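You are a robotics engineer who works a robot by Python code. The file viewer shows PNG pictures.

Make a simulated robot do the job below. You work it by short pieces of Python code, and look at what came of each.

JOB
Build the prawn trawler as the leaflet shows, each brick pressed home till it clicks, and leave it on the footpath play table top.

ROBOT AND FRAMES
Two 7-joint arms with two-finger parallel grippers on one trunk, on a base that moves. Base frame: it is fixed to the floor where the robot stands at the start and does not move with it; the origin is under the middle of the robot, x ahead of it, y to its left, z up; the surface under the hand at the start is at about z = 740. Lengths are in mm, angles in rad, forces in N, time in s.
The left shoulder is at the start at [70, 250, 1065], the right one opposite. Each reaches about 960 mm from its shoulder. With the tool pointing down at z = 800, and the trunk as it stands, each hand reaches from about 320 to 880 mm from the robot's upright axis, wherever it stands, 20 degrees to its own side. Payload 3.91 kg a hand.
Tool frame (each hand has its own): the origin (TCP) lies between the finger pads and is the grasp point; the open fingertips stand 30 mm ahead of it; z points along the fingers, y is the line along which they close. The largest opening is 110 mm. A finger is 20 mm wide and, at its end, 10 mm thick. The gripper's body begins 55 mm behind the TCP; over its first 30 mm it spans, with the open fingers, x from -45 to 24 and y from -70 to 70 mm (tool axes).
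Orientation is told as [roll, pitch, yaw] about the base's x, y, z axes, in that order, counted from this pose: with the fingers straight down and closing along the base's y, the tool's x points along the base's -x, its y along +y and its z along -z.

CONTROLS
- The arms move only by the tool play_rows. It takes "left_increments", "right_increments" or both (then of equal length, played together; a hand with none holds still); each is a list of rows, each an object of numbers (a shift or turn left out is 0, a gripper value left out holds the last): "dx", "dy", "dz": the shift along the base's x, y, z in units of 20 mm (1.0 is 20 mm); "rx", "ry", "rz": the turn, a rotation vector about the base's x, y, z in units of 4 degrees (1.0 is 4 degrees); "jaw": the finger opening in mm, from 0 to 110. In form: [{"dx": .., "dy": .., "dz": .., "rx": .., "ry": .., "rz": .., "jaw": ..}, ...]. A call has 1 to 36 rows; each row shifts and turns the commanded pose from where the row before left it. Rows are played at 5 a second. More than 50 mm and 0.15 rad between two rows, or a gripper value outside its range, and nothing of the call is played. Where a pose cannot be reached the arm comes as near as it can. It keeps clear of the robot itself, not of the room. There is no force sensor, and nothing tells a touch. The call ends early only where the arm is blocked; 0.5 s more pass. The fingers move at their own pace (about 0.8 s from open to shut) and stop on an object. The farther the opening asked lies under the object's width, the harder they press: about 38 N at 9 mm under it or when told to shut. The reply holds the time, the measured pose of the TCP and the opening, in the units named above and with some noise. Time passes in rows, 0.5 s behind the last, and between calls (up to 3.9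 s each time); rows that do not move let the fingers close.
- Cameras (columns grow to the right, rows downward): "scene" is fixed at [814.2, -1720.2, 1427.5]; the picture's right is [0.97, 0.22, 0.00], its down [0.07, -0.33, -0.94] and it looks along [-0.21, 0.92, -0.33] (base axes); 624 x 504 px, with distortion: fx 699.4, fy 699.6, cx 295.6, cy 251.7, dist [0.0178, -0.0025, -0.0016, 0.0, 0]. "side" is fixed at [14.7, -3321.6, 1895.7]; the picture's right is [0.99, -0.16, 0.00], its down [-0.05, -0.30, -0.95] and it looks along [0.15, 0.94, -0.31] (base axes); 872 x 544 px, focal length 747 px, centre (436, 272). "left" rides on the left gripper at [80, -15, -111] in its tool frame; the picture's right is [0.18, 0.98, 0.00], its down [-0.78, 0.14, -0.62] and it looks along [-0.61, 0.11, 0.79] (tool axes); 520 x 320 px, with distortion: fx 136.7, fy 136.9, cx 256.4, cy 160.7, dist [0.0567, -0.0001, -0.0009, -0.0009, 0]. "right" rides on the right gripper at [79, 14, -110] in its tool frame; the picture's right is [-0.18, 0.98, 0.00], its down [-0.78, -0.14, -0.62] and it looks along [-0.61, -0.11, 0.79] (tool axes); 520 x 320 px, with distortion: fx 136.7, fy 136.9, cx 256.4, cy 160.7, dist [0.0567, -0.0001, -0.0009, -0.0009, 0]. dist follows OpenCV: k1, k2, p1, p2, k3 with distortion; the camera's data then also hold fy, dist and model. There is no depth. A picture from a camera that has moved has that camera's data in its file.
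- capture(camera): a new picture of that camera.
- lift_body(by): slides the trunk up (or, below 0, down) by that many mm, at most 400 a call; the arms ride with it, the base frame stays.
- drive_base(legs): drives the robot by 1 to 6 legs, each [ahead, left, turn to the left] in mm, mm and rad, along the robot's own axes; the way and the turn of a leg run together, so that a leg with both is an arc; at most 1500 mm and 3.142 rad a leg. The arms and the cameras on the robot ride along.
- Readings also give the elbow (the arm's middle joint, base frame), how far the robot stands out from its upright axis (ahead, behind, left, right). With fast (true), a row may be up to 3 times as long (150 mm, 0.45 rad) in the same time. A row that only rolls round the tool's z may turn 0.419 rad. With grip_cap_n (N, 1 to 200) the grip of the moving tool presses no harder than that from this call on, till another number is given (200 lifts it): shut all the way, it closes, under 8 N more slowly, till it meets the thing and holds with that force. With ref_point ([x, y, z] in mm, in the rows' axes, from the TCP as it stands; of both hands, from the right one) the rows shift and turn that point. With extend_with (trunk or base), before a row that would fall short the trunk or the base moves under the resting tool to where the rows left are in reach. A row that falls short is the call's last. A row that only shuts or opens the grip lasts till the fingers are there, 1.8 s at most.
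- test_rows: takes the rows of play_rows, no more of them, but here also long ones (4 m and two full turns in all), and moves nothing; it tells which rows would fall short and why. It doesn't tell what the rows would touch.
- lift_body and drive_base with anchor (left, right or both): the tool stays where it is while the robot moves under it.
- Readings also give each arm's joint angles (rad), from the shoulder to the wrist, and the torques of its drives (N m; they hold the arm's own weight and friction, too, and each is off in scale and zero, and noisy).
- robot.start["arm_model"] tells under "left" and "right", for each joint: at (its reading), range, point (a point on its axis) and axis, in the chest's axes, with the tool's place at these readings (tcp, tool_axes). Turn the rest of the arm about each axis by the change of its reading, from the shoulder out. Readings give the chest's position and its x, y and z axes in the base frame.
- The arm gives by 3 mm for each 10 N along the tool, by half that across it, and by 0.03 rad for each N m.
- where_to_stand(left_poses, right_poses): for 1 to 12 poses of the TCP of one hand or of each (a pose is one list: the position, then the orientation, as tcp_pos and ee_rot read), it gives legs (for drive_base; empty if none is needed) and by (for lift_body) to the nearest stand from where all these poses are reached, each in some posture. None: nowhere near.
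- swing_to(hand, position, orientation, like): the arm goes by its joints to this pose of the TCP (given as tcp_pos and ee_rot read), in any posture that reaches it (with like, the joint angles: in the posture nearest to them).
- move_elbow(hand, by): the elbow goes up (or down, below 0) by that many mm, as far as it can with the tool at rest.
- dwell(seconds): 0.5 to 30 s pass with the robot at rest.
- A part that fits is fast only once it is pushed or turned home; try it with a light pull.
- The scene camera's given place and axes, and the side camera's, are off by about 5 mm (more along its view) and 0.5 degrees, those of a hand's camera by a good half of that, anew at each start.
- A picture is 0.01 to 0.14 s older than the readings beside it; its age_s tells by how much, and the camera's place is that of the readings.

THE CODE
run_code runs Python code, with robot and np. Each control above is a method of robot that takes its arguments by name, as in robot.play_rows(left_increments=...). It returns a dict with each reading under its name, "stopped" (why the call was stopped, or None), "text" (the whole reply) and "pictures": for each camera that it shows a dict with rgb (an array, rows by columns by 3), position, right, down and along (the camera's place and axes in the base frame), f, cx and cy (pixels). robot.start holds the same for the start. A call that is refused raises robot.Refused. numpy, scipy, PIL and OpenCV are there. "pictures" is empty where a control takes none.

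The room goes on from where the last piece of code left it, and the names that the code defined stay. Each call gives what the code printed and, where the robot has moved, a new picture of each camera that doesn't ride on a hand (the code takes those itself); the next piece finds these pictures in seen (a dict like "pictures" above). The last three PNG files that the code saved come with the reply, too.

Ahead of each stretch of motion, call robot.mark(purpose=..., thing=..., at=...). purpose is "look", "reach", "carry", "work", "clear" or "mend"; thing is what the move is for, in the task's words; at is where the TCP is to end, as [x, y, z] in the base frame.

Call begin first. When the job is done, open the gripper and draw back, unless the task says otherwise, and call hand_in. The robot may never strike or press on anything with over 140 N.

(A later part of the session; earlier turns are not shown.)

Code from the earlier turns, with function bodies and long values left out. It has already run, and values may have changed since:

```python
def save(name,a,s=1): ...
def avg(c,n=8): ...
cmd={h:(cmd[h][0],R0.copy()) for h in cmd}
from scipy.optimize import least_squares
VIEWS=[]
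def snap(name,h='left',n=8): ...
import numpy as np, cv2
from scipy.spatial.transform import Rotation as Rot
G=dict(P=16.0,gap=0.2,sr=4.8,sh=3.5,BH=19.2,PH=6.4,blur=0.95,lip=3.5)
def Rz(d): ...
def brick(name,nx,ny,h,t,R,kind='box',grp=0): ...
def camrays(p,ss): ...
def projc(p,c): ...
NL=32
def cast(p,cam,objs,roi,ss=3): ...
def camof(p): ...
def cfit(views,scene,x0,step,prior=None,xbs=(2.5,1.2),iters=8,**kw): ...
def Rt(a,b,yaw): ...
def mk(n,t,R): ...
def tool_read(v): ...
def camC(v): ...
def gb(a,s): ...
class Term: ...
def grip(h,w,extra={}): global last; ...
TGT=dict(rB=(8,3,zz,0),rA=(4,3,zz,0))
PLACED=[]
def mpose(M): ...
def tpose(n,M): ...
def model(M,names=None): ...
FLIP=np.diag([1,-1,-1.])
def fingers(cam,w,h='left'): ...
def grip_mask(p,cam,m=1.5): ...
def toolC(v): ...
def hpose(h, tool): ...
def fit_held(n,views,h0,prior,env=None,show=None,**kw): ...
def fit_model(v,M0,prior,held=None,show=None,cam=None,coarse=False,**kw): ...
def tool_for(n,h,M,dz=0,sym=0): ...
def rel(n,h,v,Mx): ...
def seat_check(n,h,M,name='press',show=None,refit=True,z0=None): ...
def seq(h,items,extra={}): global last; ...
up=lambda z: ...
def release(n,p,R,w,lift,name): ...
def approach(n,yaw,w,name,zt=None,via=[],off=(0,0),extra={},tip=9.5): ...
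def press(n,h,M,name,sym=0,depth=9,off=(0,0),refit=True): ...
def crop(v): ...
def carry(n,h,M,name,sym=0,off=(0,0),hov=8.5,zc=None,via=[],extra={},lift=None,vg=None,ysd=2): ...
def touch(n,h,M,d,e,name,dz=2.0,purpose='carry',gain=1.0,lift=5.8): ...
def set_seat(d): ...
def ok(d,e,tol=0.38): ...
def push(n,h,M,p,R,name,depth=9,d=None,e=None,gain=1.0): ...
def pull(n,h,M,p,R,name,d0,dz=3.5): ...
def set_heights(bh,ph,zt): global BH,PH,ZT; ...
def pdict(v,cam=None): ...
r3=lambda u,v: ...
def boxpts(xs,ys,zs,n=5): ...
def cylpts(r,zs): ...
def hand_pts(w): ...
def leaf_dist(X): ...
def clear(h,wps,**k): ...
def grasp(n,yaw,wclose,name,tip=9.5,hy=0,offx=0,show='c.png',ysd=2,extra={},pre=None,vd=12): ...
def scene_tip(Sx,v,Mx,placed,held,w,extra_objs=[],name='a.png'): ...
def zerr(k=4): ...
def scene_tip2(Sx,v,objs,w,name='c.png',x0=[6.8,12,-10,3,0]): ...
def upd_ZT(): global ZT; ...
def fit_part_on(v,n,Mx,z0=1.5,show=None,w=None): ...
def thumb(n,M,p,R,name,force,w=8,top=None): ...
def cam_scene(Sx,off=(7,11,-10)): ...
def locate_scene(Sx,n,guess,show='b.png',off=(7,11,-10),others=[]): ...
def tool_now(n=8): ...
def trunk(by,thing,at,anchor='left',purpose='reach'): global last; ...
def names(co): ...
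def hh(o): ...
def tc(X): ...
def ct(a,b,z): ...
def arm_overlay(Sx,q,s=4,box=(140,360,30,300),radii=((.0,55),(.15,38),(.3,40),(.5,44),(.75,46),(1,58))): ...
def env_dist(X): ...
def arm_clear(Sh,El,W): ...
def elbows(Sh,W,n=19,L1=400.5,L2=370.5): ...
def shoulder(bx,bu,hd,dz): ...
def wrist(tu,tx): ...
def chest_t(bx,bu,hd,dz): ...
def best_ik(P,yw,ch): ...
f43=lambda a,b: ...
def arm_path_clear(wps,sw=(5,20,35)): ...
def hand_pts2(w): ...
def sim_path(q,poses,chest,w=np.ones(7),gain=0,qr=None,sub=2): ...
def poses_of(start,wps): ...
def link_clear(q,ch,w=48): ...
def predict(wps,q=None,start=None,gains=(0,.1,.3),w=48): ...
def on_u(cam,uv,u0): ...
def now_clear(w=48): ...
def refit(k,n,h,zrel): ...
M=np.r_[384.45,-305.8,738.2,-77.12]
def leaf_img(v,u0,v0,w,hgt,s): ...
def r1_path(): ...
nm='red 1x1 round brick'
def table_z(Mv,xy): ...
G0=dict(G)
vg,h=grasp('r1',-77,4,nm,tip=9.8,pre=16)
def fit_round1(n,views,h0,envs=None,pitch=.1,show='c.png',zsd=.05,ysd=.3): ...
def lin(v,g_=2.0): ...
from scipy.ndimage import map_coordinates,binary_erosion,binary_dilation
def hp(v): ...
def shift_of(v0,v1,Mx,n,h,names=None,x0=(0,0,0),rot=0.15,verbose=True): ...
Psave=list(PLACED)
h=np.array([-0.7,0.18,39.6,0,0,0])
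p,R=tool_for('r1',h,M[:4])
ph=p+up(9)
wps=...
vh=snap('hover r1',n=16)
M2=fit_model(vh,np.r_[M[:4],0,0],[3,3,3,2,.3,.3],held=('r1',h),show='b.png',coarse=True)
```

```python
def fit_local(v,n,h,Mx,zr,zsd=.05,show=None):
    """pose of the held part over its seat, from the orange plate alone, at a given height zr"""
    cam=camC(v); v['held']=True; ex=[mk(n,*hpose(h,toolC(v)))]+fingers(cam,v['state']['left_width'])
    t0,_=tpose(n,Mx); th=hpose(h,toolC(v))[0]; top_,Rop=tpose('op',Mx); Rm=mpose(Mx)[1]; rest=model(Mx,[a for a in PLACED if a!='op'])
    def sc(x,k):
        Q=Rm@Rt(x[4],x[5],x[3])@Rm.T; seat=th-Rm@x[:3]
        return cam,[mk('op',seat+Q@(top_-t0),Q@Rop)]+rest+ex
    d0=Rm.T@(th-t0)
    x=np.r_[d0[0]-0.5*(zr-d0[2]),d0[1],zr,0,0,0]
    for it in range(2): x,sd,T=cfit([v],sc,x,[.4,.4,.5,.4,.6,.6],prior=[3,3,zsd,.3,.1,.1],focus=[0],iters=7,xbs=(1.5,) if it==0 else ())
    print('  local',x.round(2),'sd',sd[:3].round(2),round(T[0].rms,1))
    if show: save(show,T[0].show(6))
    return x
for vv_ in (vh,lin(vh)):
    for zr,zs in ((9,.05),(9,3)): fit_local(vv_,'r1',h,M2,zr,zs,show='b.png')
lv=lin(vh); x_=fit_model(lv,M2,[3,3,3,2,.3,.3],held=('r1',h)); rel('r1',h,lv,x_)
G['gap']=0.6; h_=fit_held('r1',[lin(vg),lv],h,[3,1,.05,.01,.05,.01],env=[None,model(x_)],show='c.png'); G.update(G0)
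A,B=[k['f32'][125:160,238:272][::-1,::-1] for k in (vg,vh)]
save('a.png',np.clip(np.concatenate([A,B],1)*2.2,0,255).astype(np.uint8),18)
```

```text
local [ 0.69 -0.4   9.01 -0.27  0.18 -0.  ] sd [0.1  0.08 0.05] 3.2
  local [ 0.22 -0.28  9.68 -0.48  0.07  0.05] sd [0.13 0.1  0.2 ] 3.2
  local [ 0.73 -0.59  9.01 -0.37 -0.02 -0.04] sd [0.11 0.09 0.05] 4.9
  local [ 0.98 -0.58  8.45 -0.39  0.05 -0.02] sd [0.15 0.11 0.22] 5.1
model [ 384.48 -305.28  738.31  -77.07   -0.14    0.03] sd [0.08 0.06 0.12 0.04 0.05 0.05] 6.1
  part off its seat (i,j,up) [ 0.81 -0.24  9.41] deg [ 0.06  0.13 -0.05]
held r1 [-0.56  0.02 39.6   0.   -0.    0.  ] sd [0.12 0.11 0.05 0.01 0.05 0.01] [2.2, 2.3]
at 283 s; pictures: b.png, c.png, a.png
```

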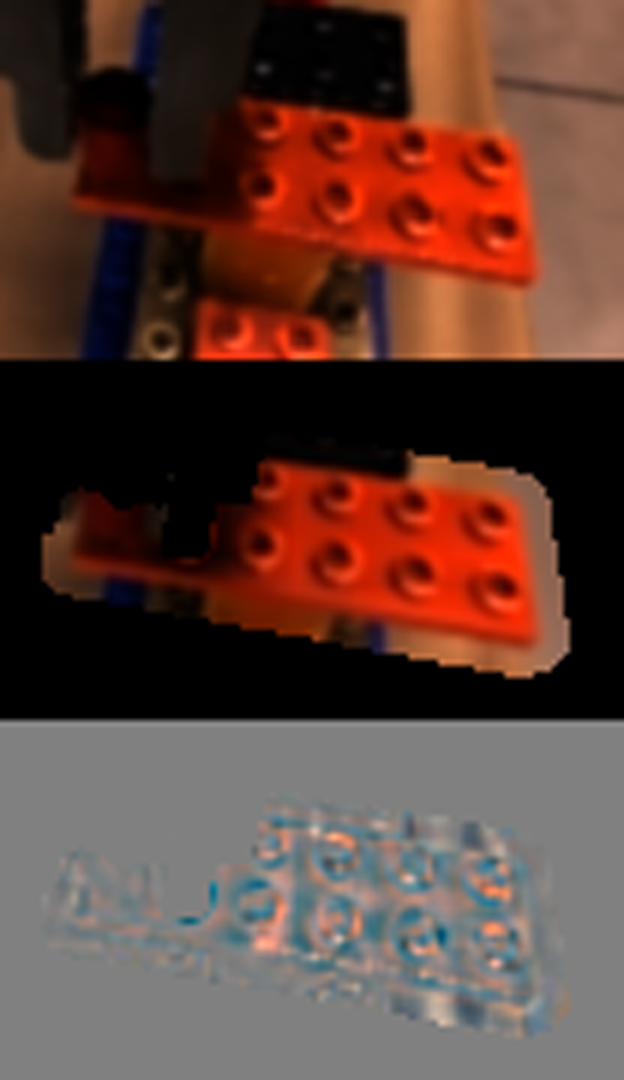

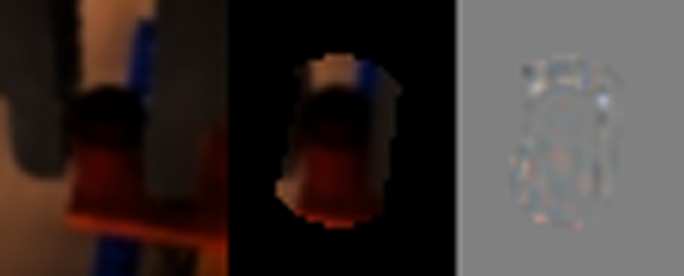

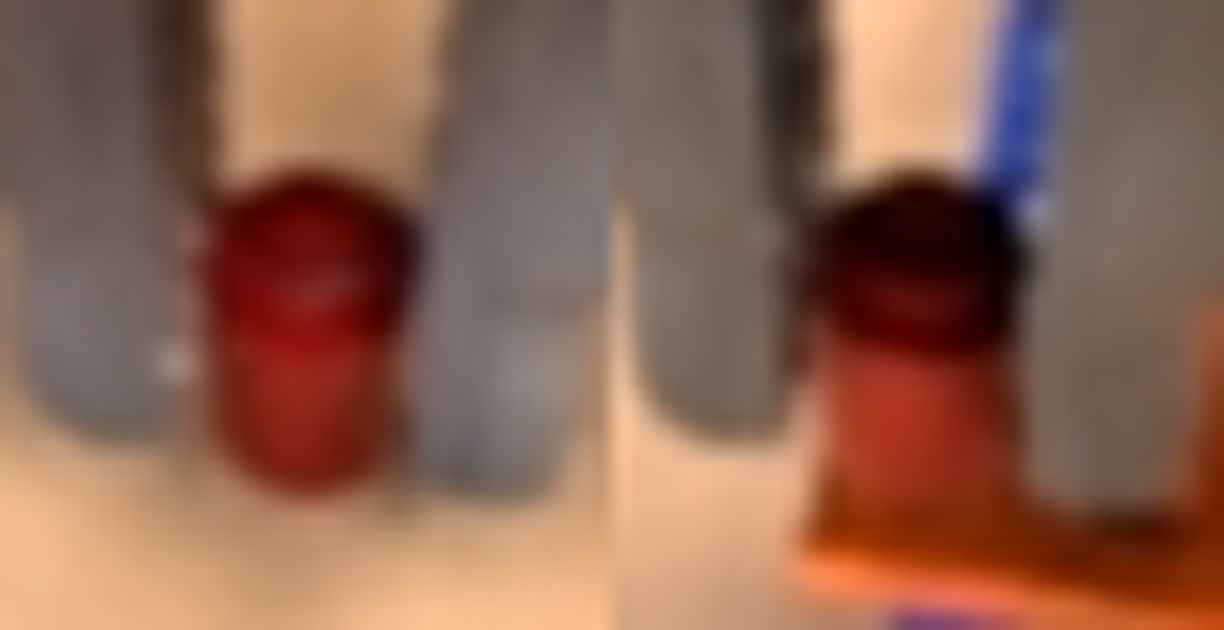

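```python
M=M2[:4].copy(); Rm=Rz(M[3]); DH=np.array([0.55,-0.42,9.2]); VH=vh; MH=M2.copy(); PH_=cmd['left'][0].copy(); R=cmd['left'][1]
TR=[]
def nudge(n,di=0,dj=0,dz=0,lift=None,purpose='carry',vz=2.5):
    p0=cmd['left'][0]; p1=p0+Rm@[di,dj,0]+up(dz); wps=[]
    if lift is not None:
        if lift>0: wps.append((p0+up(lift),R,None,4))
        wps.append((np.r_[p1[:2],p0[2]+lift],R,None,2.0 if lift<=0 else 0.8))
    wps.append((p1,R,None,vz))
    robot.mark(purpose=purpose,thing=nm,at=p1.round().tolist())
    seq('left',[('path',wps)])
    v=snap('touch '+n,n=16); c_=Rm.T@(p1-PH_)
    g_=TR[-1][1]+Rm.T@(p1-p0)*0.6 if TR else c_
    x=shift_of(VH,v,MH,n,h,x0=g_,verbose=False); x2=shift_of(VH,v,MH,n,h,names=['op'],x0=x[:3],rot=.1,verbose=False)
    TR.append((c_,x[:3],x2[:3]))
    print('  aim',(DH+c_).round(2),'| at (all)',(DH+x[:3]).round(2),'turn',x[3:].round(2),'| (plate)',(DH+x2[:3]).round(2),'| force about %.1f N'%((x[2]-c_[2])/0.3))
    save('a.png',v['rgb'][60:180,180:340][::-1,::-1],7); return v
v=nudge('r1',-0.55,0.32,-5.9,lift=-3.0)
```

```text
left t 283.6 pos [ 411.6 -254.7  895.3] err [-2.8  1.9 -1.9] rot err deg [-0.16  0.12 -0.08] w 14.2 stopped None
view 117 touch r1 mount [  79.3  -15.8 -111.1]
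  aim [-0.  -0.1  3.3] | at (all) [-0.66  0.37  3.21] turn [-0.02  0.09  0.  ] | (plate) [-1.    0.79  4.29] | force about -0.3 N
at 284 s; pictures: scene, side, a.png
```

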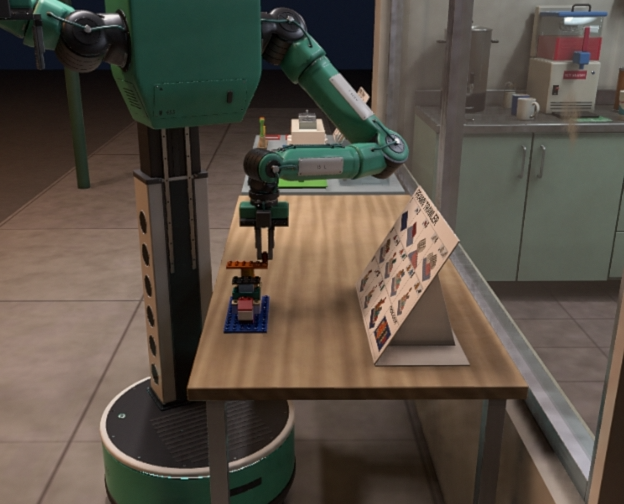

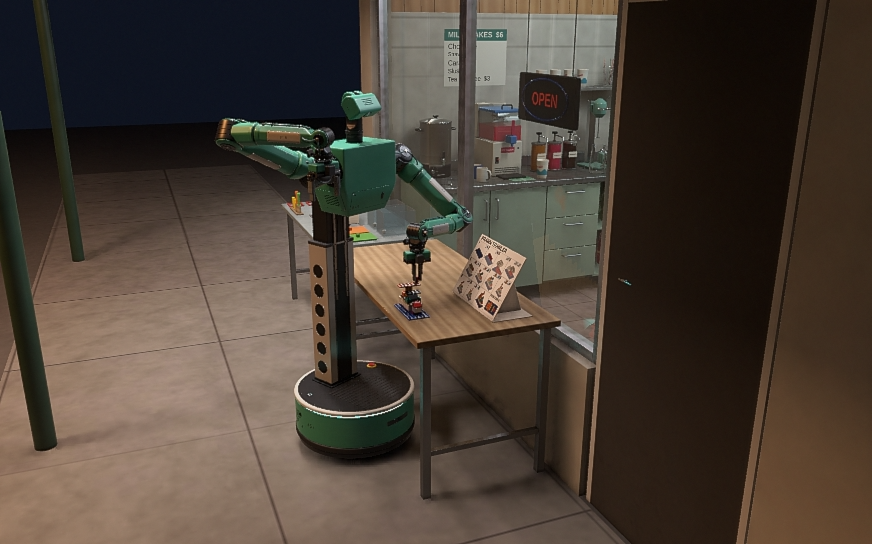

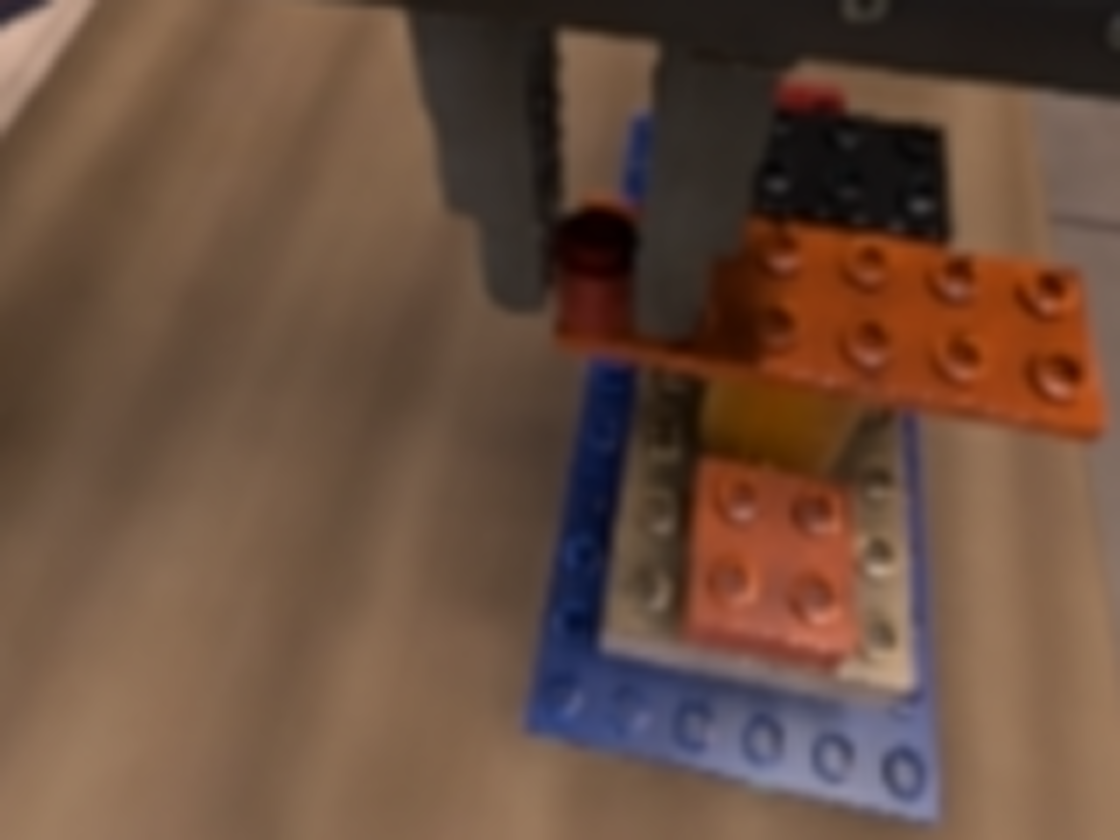

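```python
for vv_ in (v,lin(v)):
    x_=fit_model(vv_,MH,[3,3,3,2,.3,.3],held=('r1',h),coarse=True); rel('r1',h,vv_,x_)
    fit_local(vv_,'r1',h,x_,3.3,.05)
def scene_rel(n,h,v,Mx,nn=32,show='c.png',Sx=None):
    Sx=Sx or avg('scene',nn); Sl=lin(Sx); Gs=dict(G); G['blur']=0.55; G['cblur']=1.2
    try:
        C0,Rc0=camof(Sx); Rm_=mpose(Mx)[1]; p_,R_=toolC(v); t_,Rr=hpose(h,toolC(v)); w=v['state']['left_width']
        def sc(x,k):
            dl=Rm_@[0,x[2],x[3]]
            f_=[brick('f',20,10,26,p_+dl+R_@[0,s*(w/2+5),33.3],R_@FLIP,'plain') for s in(-1,1)]+[brick('f',20,14,70,p_+dl+R_@[0,s*(w/2+7),9],R_@FLIP,'plain') for s in(-1,1)]
            return (C0+Rc0.T@[x[0],x[1],-10],Rc0),[mk(n,t_+dl,Rr)]+model(Mx)+f_
        x,sd,T=cfit([Sl],sc,[7,11,0,0],[.7,.7,.7,.7],prior=[10,10,3,3],xbs=(1.2,0.7,),iters=12,focus=list(range(len(PLACED)+2)))
        print('scene: offset',x[:2].round(2),'held part (j,up) against the hand camera',x[2:].round(2),'sd',sd.round(2),round(T[0].rms,1))
        if show: save(show,T[0].show(9)[::-1,::-1])
    finally: G.update(Gs)
    return x,Sx
x_=fit_model(v,MH,[3,3,3,2,.3,.3],held=('r1',h)); rel('r1',h,v,x_)
xs_,S13=scene_rel('r1',h,v,x_)
save('b.png',np.clip(S13['f32'][235:280,220:285]*1.7,0,255).astype(np.uint8),16)
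```

```text
model [ 384.15 -306.17  737.95  -77.16   -0.12    0.11] sd [0.07 0.07 0.13 0.04 0.05 0.05] 3.7
  part off its seat (i,j,up) [-0.68  0.38  3.92] deg [0.14 0.09 0.04]
  local [-0.59  0.3   3.28 -0.08  0.14  0.06] sd [0.11 0.1  0.05] 3.7
model [ 384.38 -306.23  738.72  -77.11   -0.29   -0.07] sd [0.08 0.07 0.12 0.05 0.05 0.05] 6.6
  part off its seat (i,j,up) [-0.32  0.5   3.19] deg [-0.01  0.3  -0.01]
  local [-0.65  0.34  3.32 -0.34 -0.11  0.03] sd [0.13 0.1  0.05] 6.0
model [ 384.19 -306.07  737.9   -77.1    -0.06    0.1 ] sd [0.07 0.07 0.12 0.04 0.05 0.05] 3.7
  part off its seat (i,j,up) [-0.67  0.4   3.91] deg [ 0.12  0.04 -0.02]
scene: offset [8.92 9.95] held part (j,up) against the hand camera [0.23 0.29] sd [0.05 0.04 0.1  0.13] 7.1
at 284 s; pictures: c.png, b.png
```

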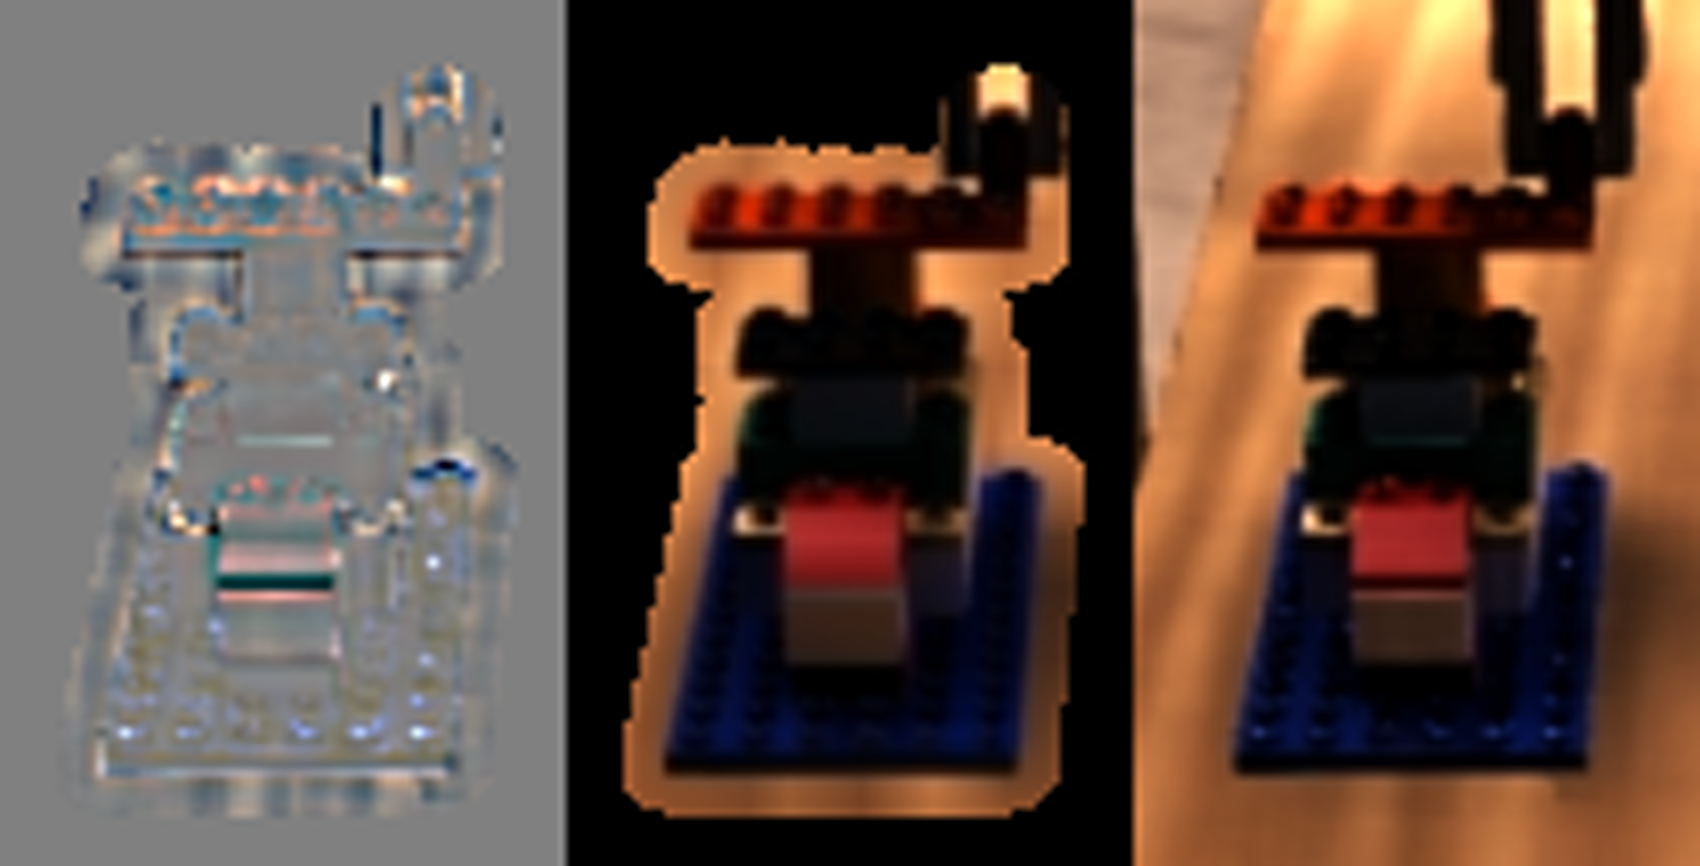

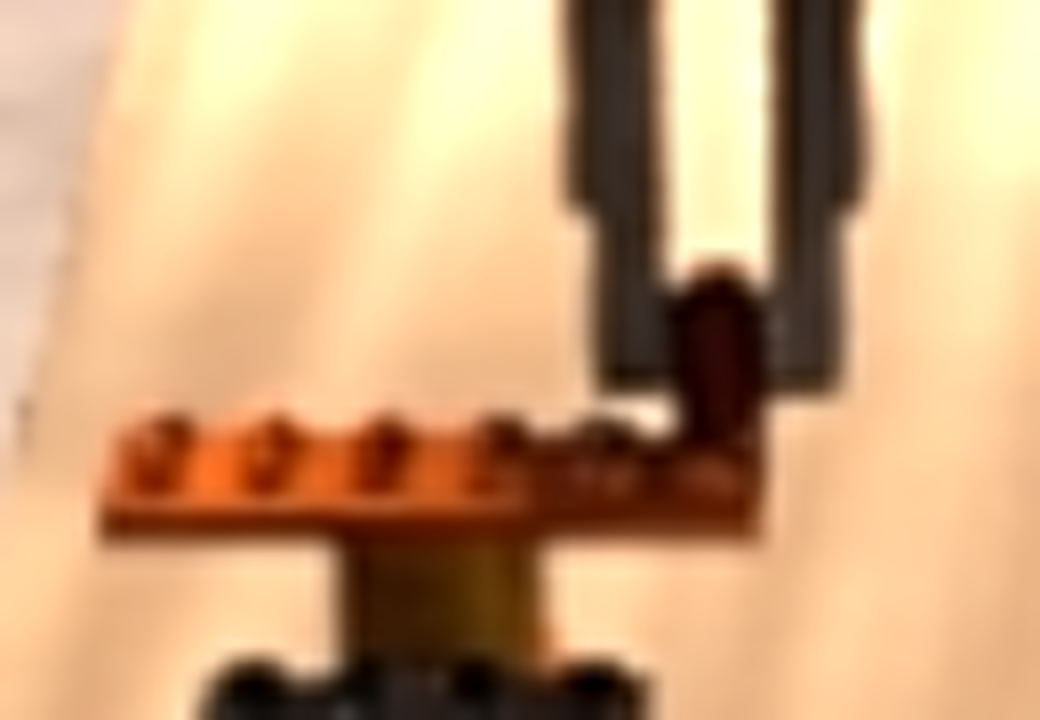

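```python
DH=np.array([0.35,-0.37,10.1])
v=nudge('r1',0.8,-0.5,-1.3,lift=0.5,vz=1.5)
x_=fit_model(v,MH,[3,3,3,2,.3,.3],held=('r1',h),coarse=True); rel('r1',h,v,x_)
```

```text
left t 284.6 pos [ 411.2 -256.6  893.7] err [-2.9  0.9 -2.2] rot err deg [-0.16  0.12 -0.08] w 14.2 stopped None
view 118 touch r1 mount [  78.9  -13.1 -111.4]
  aim [ 0.6  -0.55  2.9 ] | at (all) [ 0.07 -0.28  3.14] turn [-0.03  0.04  0.14] | (plate) [-0.5   0.18  4.5 ] | force about 0.8 N
model [ 384.31 -305.78  737.99  -77.17   -0.17    0.1 ] sd [0.07 0.07 0.12 0.04 0.05 0.05] 3.7
  part off its seat (i,j,up) [ 0.57 -0.35  2.61] deg [0.13 0.15 0.05]
at 285 s; pictures: scene, side, a.png
```

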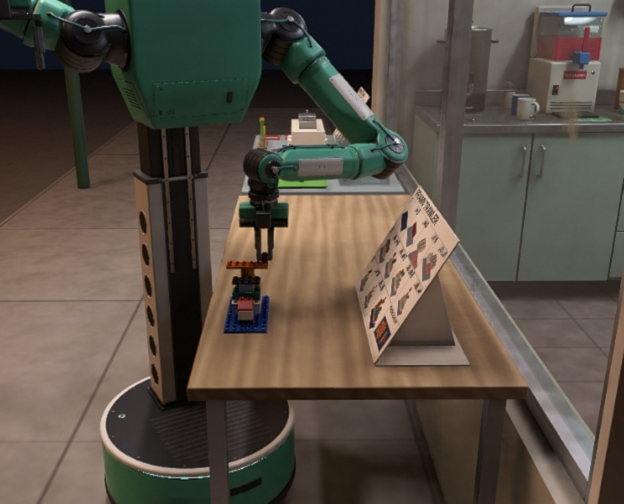

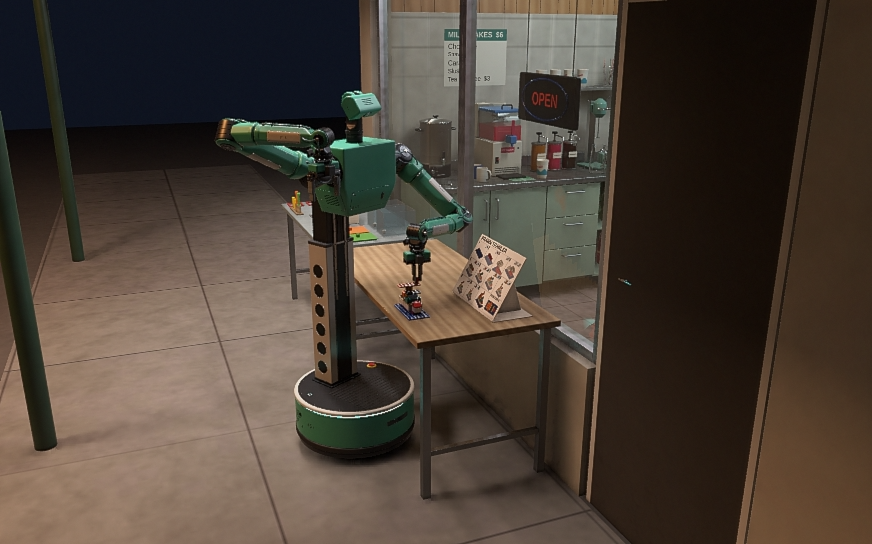

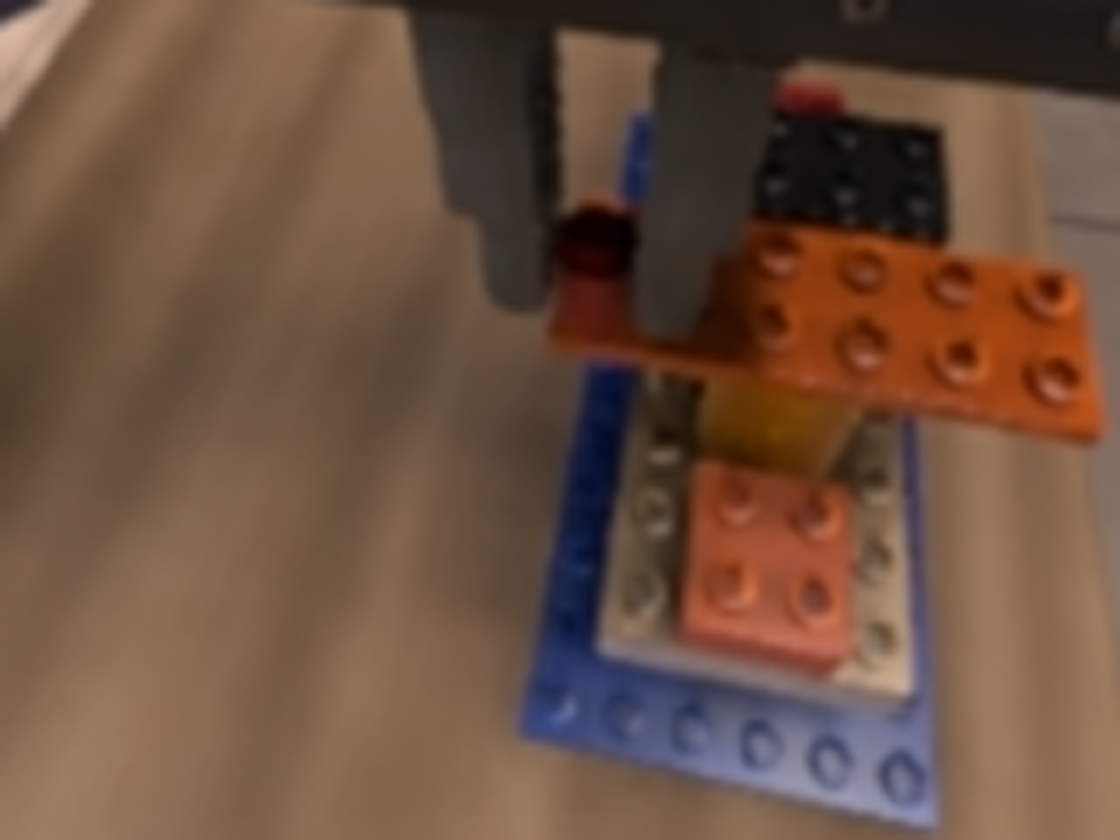

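```python
v=nudge('r1',0,0.05,-1.1,purpose='work',vz=1.2)
x_=shift_of(VIEWS[-2],v,x_,'r1',h)
```

```text
left t 285.1 pos [ 411.2 -256.6  893.2] err [-2.9  0.9 -1.6] rot err deg [-0.16  0.12 -0.08] w 14.2 stopped None
view 119 touch r1 mount [  78.9  -13.1 -111.4]
  aim [ 0.6 -0.5  1.8] | at (all) [ 0.18 -0.23  2.53] turn [-0.02  0.05  0.09] | (plate) [-0.31  0.24  3.82] | force about 2.4 N
  moved (i,j,up) [ 0.01  0.06 -0.52] turn [ 0.03 -0.01  0.02] sd [0.05 0.03 0.06] n 5107
at 285 s; pictures: scene, side, a.png
```

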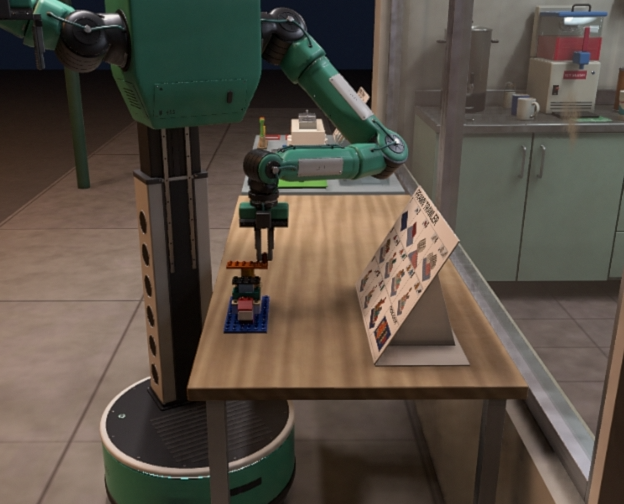

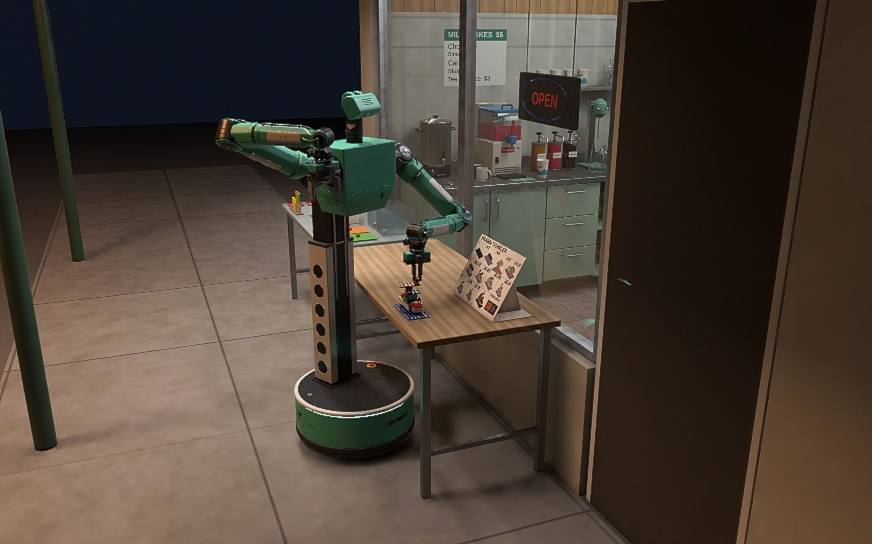

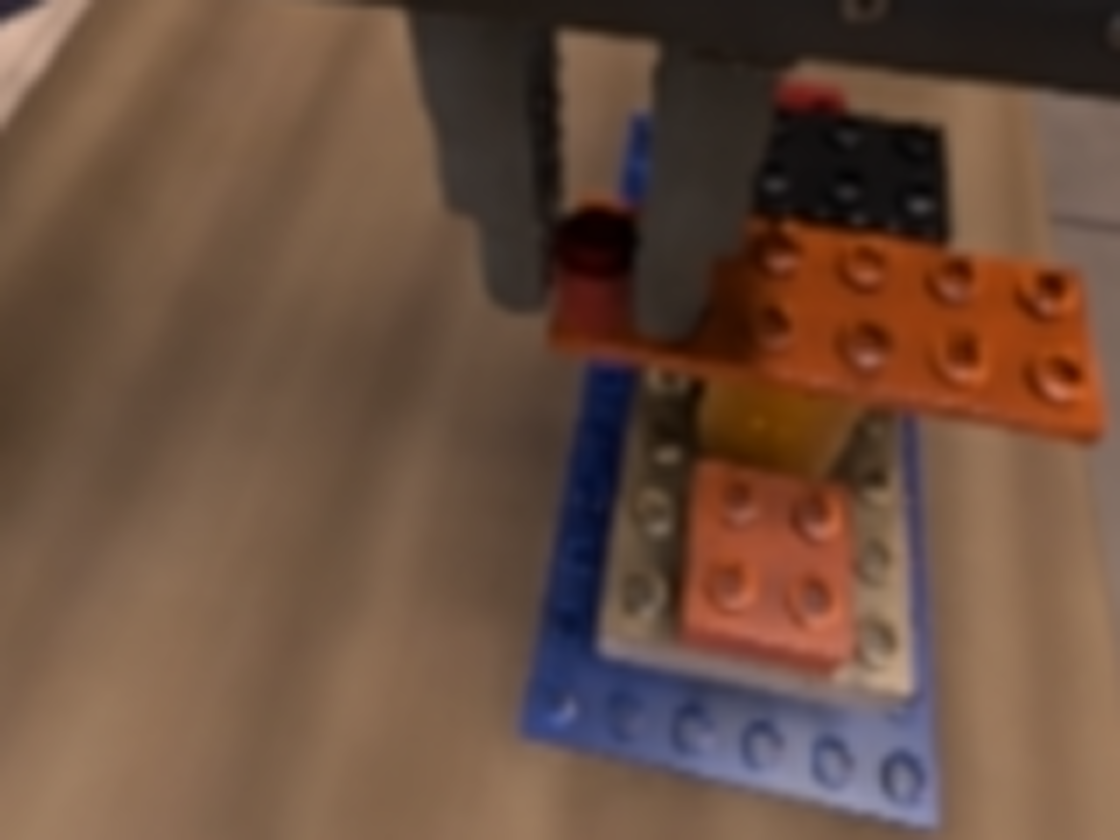

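```python
Mk=fit_model(v,MH,[3,3,3,2,.3,.3],held=('r1',h),coarse=True)
v=nudge('r1',0,0,-0.8,purpose='work',vz=1.2)
x_=shift_of(VIEWS[-2],v,Mk,'r1',h); x_=shift_of(VIEWS[-2],v,Mk,'r1',h,names=['op'],rot=.5)
```

```text
model [ 384.24 -305.64  736.9   -77.13   -0.02    0.11] sd [0.07 0.07 0.12 0.04 0.05 0.05] 3.8
left t 285.3 pos [ 411.2 -256.6  893.2] err [-2.9  0.9 -0.8] rot err deg [-0.16  0.12 -0.08] w 14.2 stopped None
view 120 touch r1 mount [  80.   -14.8 -112.4]
  aim [ 0.6 -0.5  1. ] | at (all) [ 0.16 -0.24  2.5 ] turn [-0.    0.03  0.09] | (plate) [-0.32  0.22  3.81] | force about 5.0 N
  moved (i,j,up) [-0.02 -0.01 -0.04] turn [ 0.02 -0.02  0.  ] sd [0.04 0.02 0.05] n 5117
  moved (i,j,up) [-0.16 -0.    0.25] turn [ 0.21 -0.17  0.07] sd [0.15 0.05 0.3 ] n 1452
at 285 s; pictures: scene, side, a.png
```

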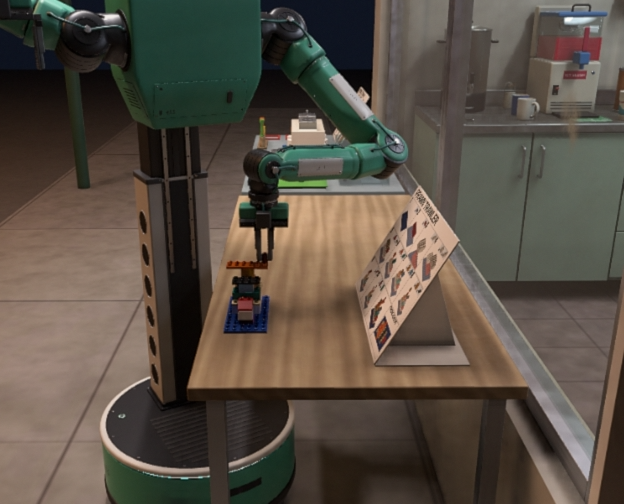

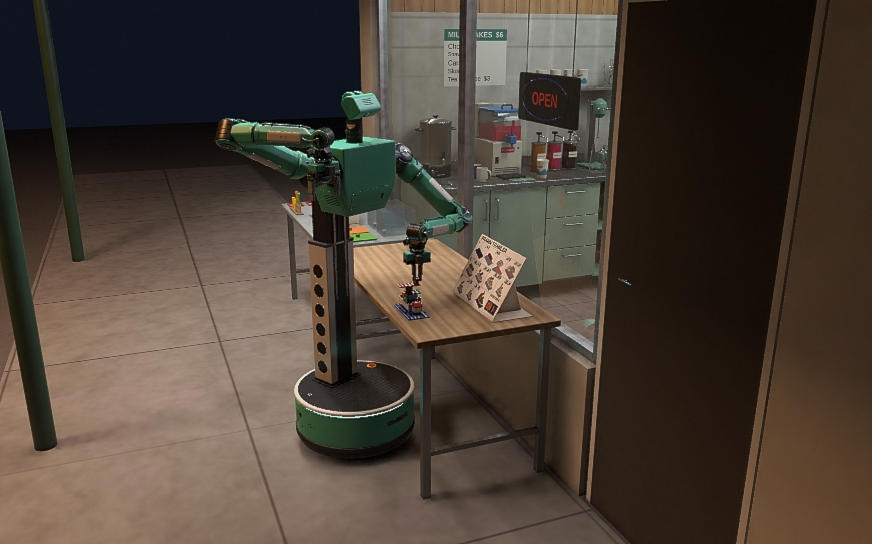

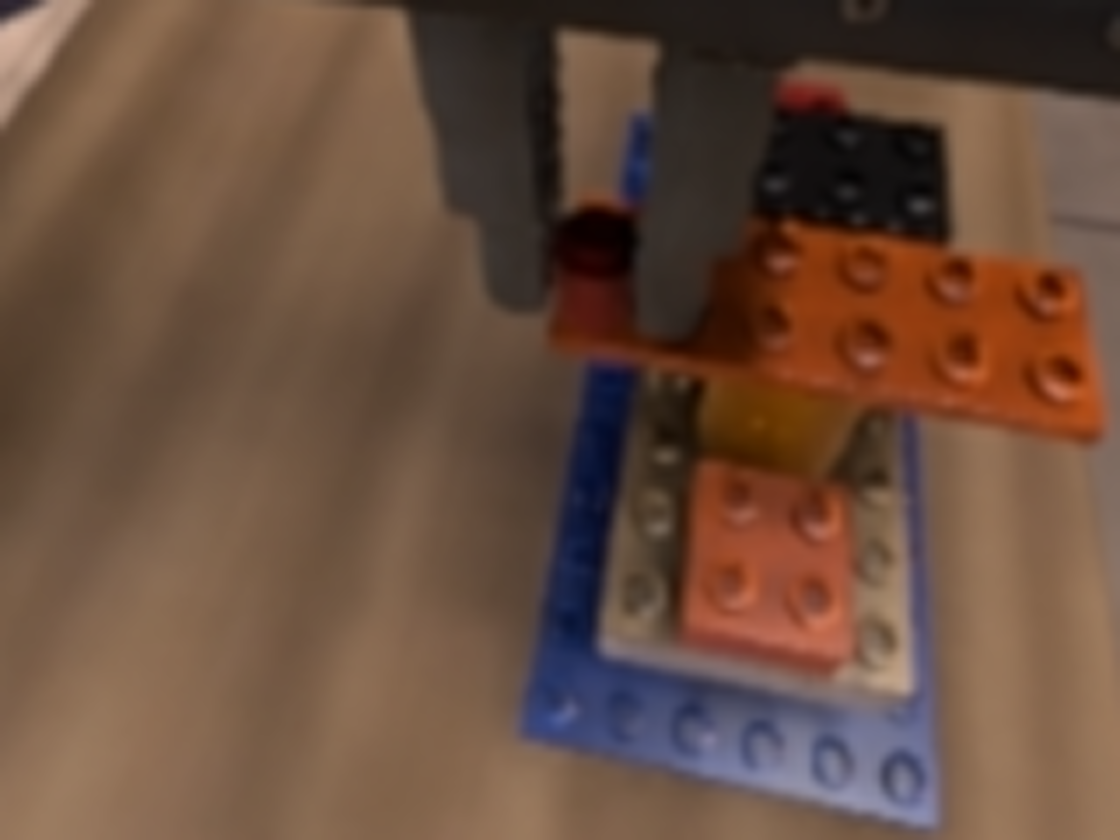

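```python
for k in list(range(9,13))+list(range(15,20))+list(range(45,48))+list(range(51,55))+[57,58,59]:
    v_=VIEWS[k]; print(k,v_['name'],v_['cmd'][0][2].round(1),tool_read(v_)[0][2].round(1))
Mk=fit_model(v,np.r_[MH[:2],736.3,MH[3:]],[3,3,3,2,.3,.3],held=('r1',h),coarse=True); dk,_=rel('r1',h,v,Mk)
S14=avg('scene',64)
def scene_top(n,h,v,Mx,Sx,g_=2.0,show='c.png',blur=.55):
    Sl=lin(Sx,g_); Gs=dict(G); G['blur']=blur; G['cblur']=1.2; G['PH']=6.2
    try:
        C0,Rc0=camof(Sx); Rm_=mpose(Mx)[1]; p_,R_=toolC(v); t_,Rr=hpose(h,toolC(v)); w=v['state']['left_width']; to,Ro=tpose('op',Mx); to=to+up(5.8-6.2)
        def sc(x,k):
            dl=Rm_@[0,x[2],x[3]]; df=Rm_@[0,x[2],x[4]]
            f_=[brick('f',20,10,26,p_+df+R_@[0,s*(w/2+5.3),33.3],R_@FLIP,'plain') for s in(-1,1)]+[brick('f',20,14,70,p_+df+R_@[0,s*(w/2+7),9],R_@FLIP,'plain') for s in(-1,1)]
            return (C0+Rc0.T@[x[0],x[1],-10],Rc0),[mk(n,t_+dl,Rr),mk('op',to,Ro)]+f_[:2]+f_[2:]+model(Mx,['yC','yB','blk']+[a for a in ('r1',) if a in PLACED and a!=n])[1:]
        x,sd,T=cfit([Sl],sc,[8.9,10,0,0.5,0],[.7,.7,.7,.7,.7],prior=[10,10,3,3,3],xbs=(0.7,),iters=14,focus=[0,1,2,3])
        print('scene: offset',x[:2].round(2),'(j, round up, fingers up)',x[2:].round(2),'sd',sd.round(2),round(T[0].rms,1))
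        if show: save(show,T[0].show(12)[::-1,::-1])
    finally: G.update(Gs)
    return x
for g_ in (1.0,1.6,2.2): scene_top('r1',h,v,Mk,S14,g_)
save('b.png',np.clip(S14['f32'][240:275,222:282]*1.5,0,255).astype(np.uint8),20)
```

```text
9 hover rB 790.9 790.4
10 press 779.8 784.6
11 press 773.8 782.7
12 pull 785.3 784.6
15 hover rA 790.5 790.1
16 press rA 773.4 785.7
17 touch rA 783.9 784.8
18 press rA 773.4 781.3
19 pull rA 785.9 785.0
45 hover w22 808.0 804.8
46 touch w22 803.0 799.9
47 press w22 796.5 796.6
51 hover tanB 826.0 823.0
52 touch tanB 818.9 818.6
53 press tanB 805.6 816.4
54 press thumb tanB 811.4 825.1
57 hover tanA 827.1 823.8
58 touch tanA 818.3 818.5
59 press thumb tanA 810.5 825.4
model [ 384.16 -305.56  735.84  -77.14    0.11    0.16] sd [0.07 0.07 0.12 0.04 0.05 0.05] 3.6
  part off its seat (i,j,up) [ 0.23 -0.19  2.65] deg [ 0.13 -0.15  0.02]
scene: offset [ 9.25 11.42] (j, round up, fingers up) [ 0.18 -1.53  1.06] sd [0.12 0.08 0.16 0.33 0.2 ] 5.9
scene: offset [ 9.3  11.28] (j, round up, fingers up) [ 0.31 -0.89  0.79] sd [0.1  0.07 0.13 0.36 0.19] 7.3
scene: offset [ 9.23 11.16] (j, round up, fingers up) [ 0.15 -0.47  0.77] sd [0.09 0.07 0.12 0.27 0.21] 9.9
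at 285 s; pictures: c.png, b.png
```

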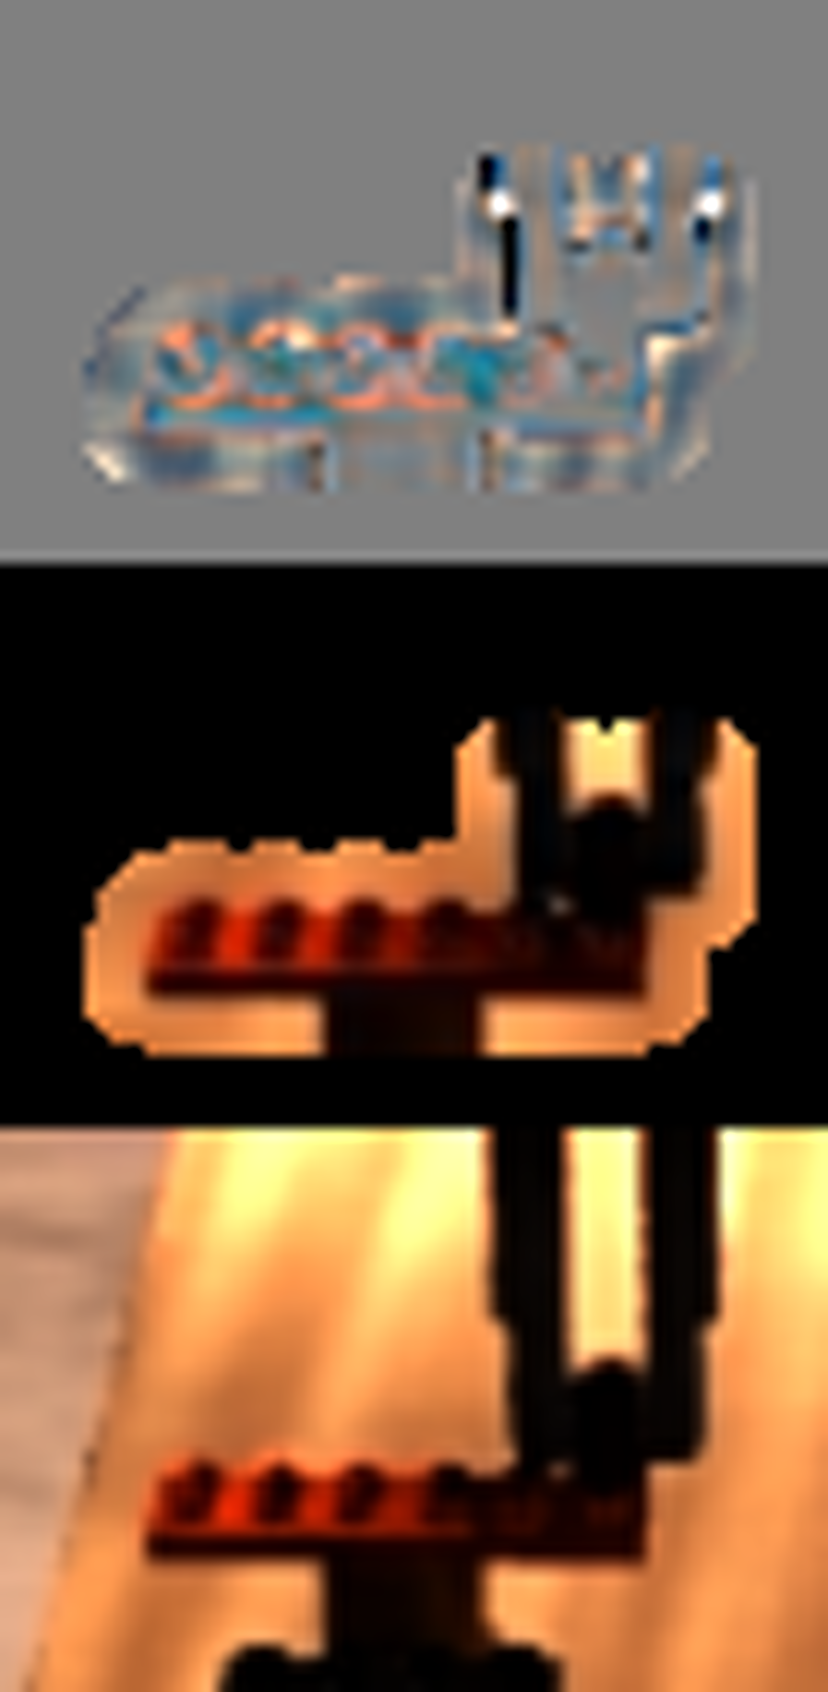

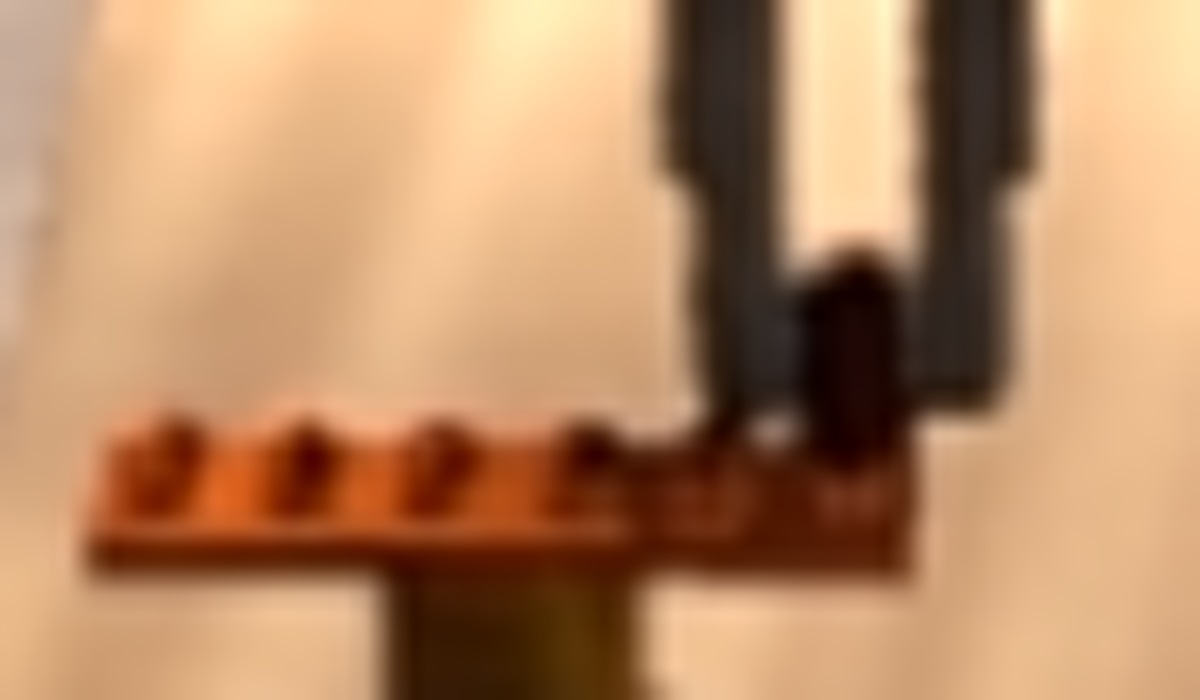

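```python
VC=VIEWS[-1]
def step_press(n,dz,Mk,VC):
    v=nudge(n,0,0,-dz,purpose='work',vz=1.2)
    base=[a for a in ['plate']+PLACED if a not in('op','r1','g1','yC','yB')]
    xb=shift_of(VC,v,Mk,n,h,names=base,x0=TR[-1][1]-TR[IC][1]); xo=shift_of(VC,v,Mk,n,h,names=['op'],x0=xb[:3],rot=.5)
    A,B=[k['f32'][60:180,180:340][::-1,::-1] for k in (VC,v)]
    save('c.png',np.clip(128+3*(B-A),0,255).astype(np.uint8),7)
    return v,xb,xo
IC=len(TR)-1
for k in range(3):
    v,xb,xo=step_press('r1',0.7,Mk,VC)
    if xb[2]<-0.35 or np.abs(xo[3:5]-xb[3:5]).max()>0.6 or np.abs(xb[3:5]).max()>0.3: break
```

```text
left t 285.7 pos [ 411.2 -255.9  892.9] err [-2.9  1.6 -0.4] rot err deg [-0.16  0.12 -0.08] w 14.2 stopped None
view 121 touch r1 mount [  78.8  -15.1 -111.1]
  aim [ 0.6 -0.5  0.3] | at (all) [ 0.06 -0.12  1.41] turn [-0.05  0.01  0.15] | (plate) [-0.51  0.46  2.94] | force about 3.7 N
  moved (i,j,up) [ 0.08 -0.02 -1.2 ] turn [0.02 0.06 0.04] sd [0.07 0.05 0.08] n 3569
  moved (i,j,up) [ 0.01  0.2  -1.11] turn [-0.16  0.11 -0.07] sd [0.2  0.07 0.4 ] n 1447
at 286 s; pictures: scene, side, a.png, c.png
```

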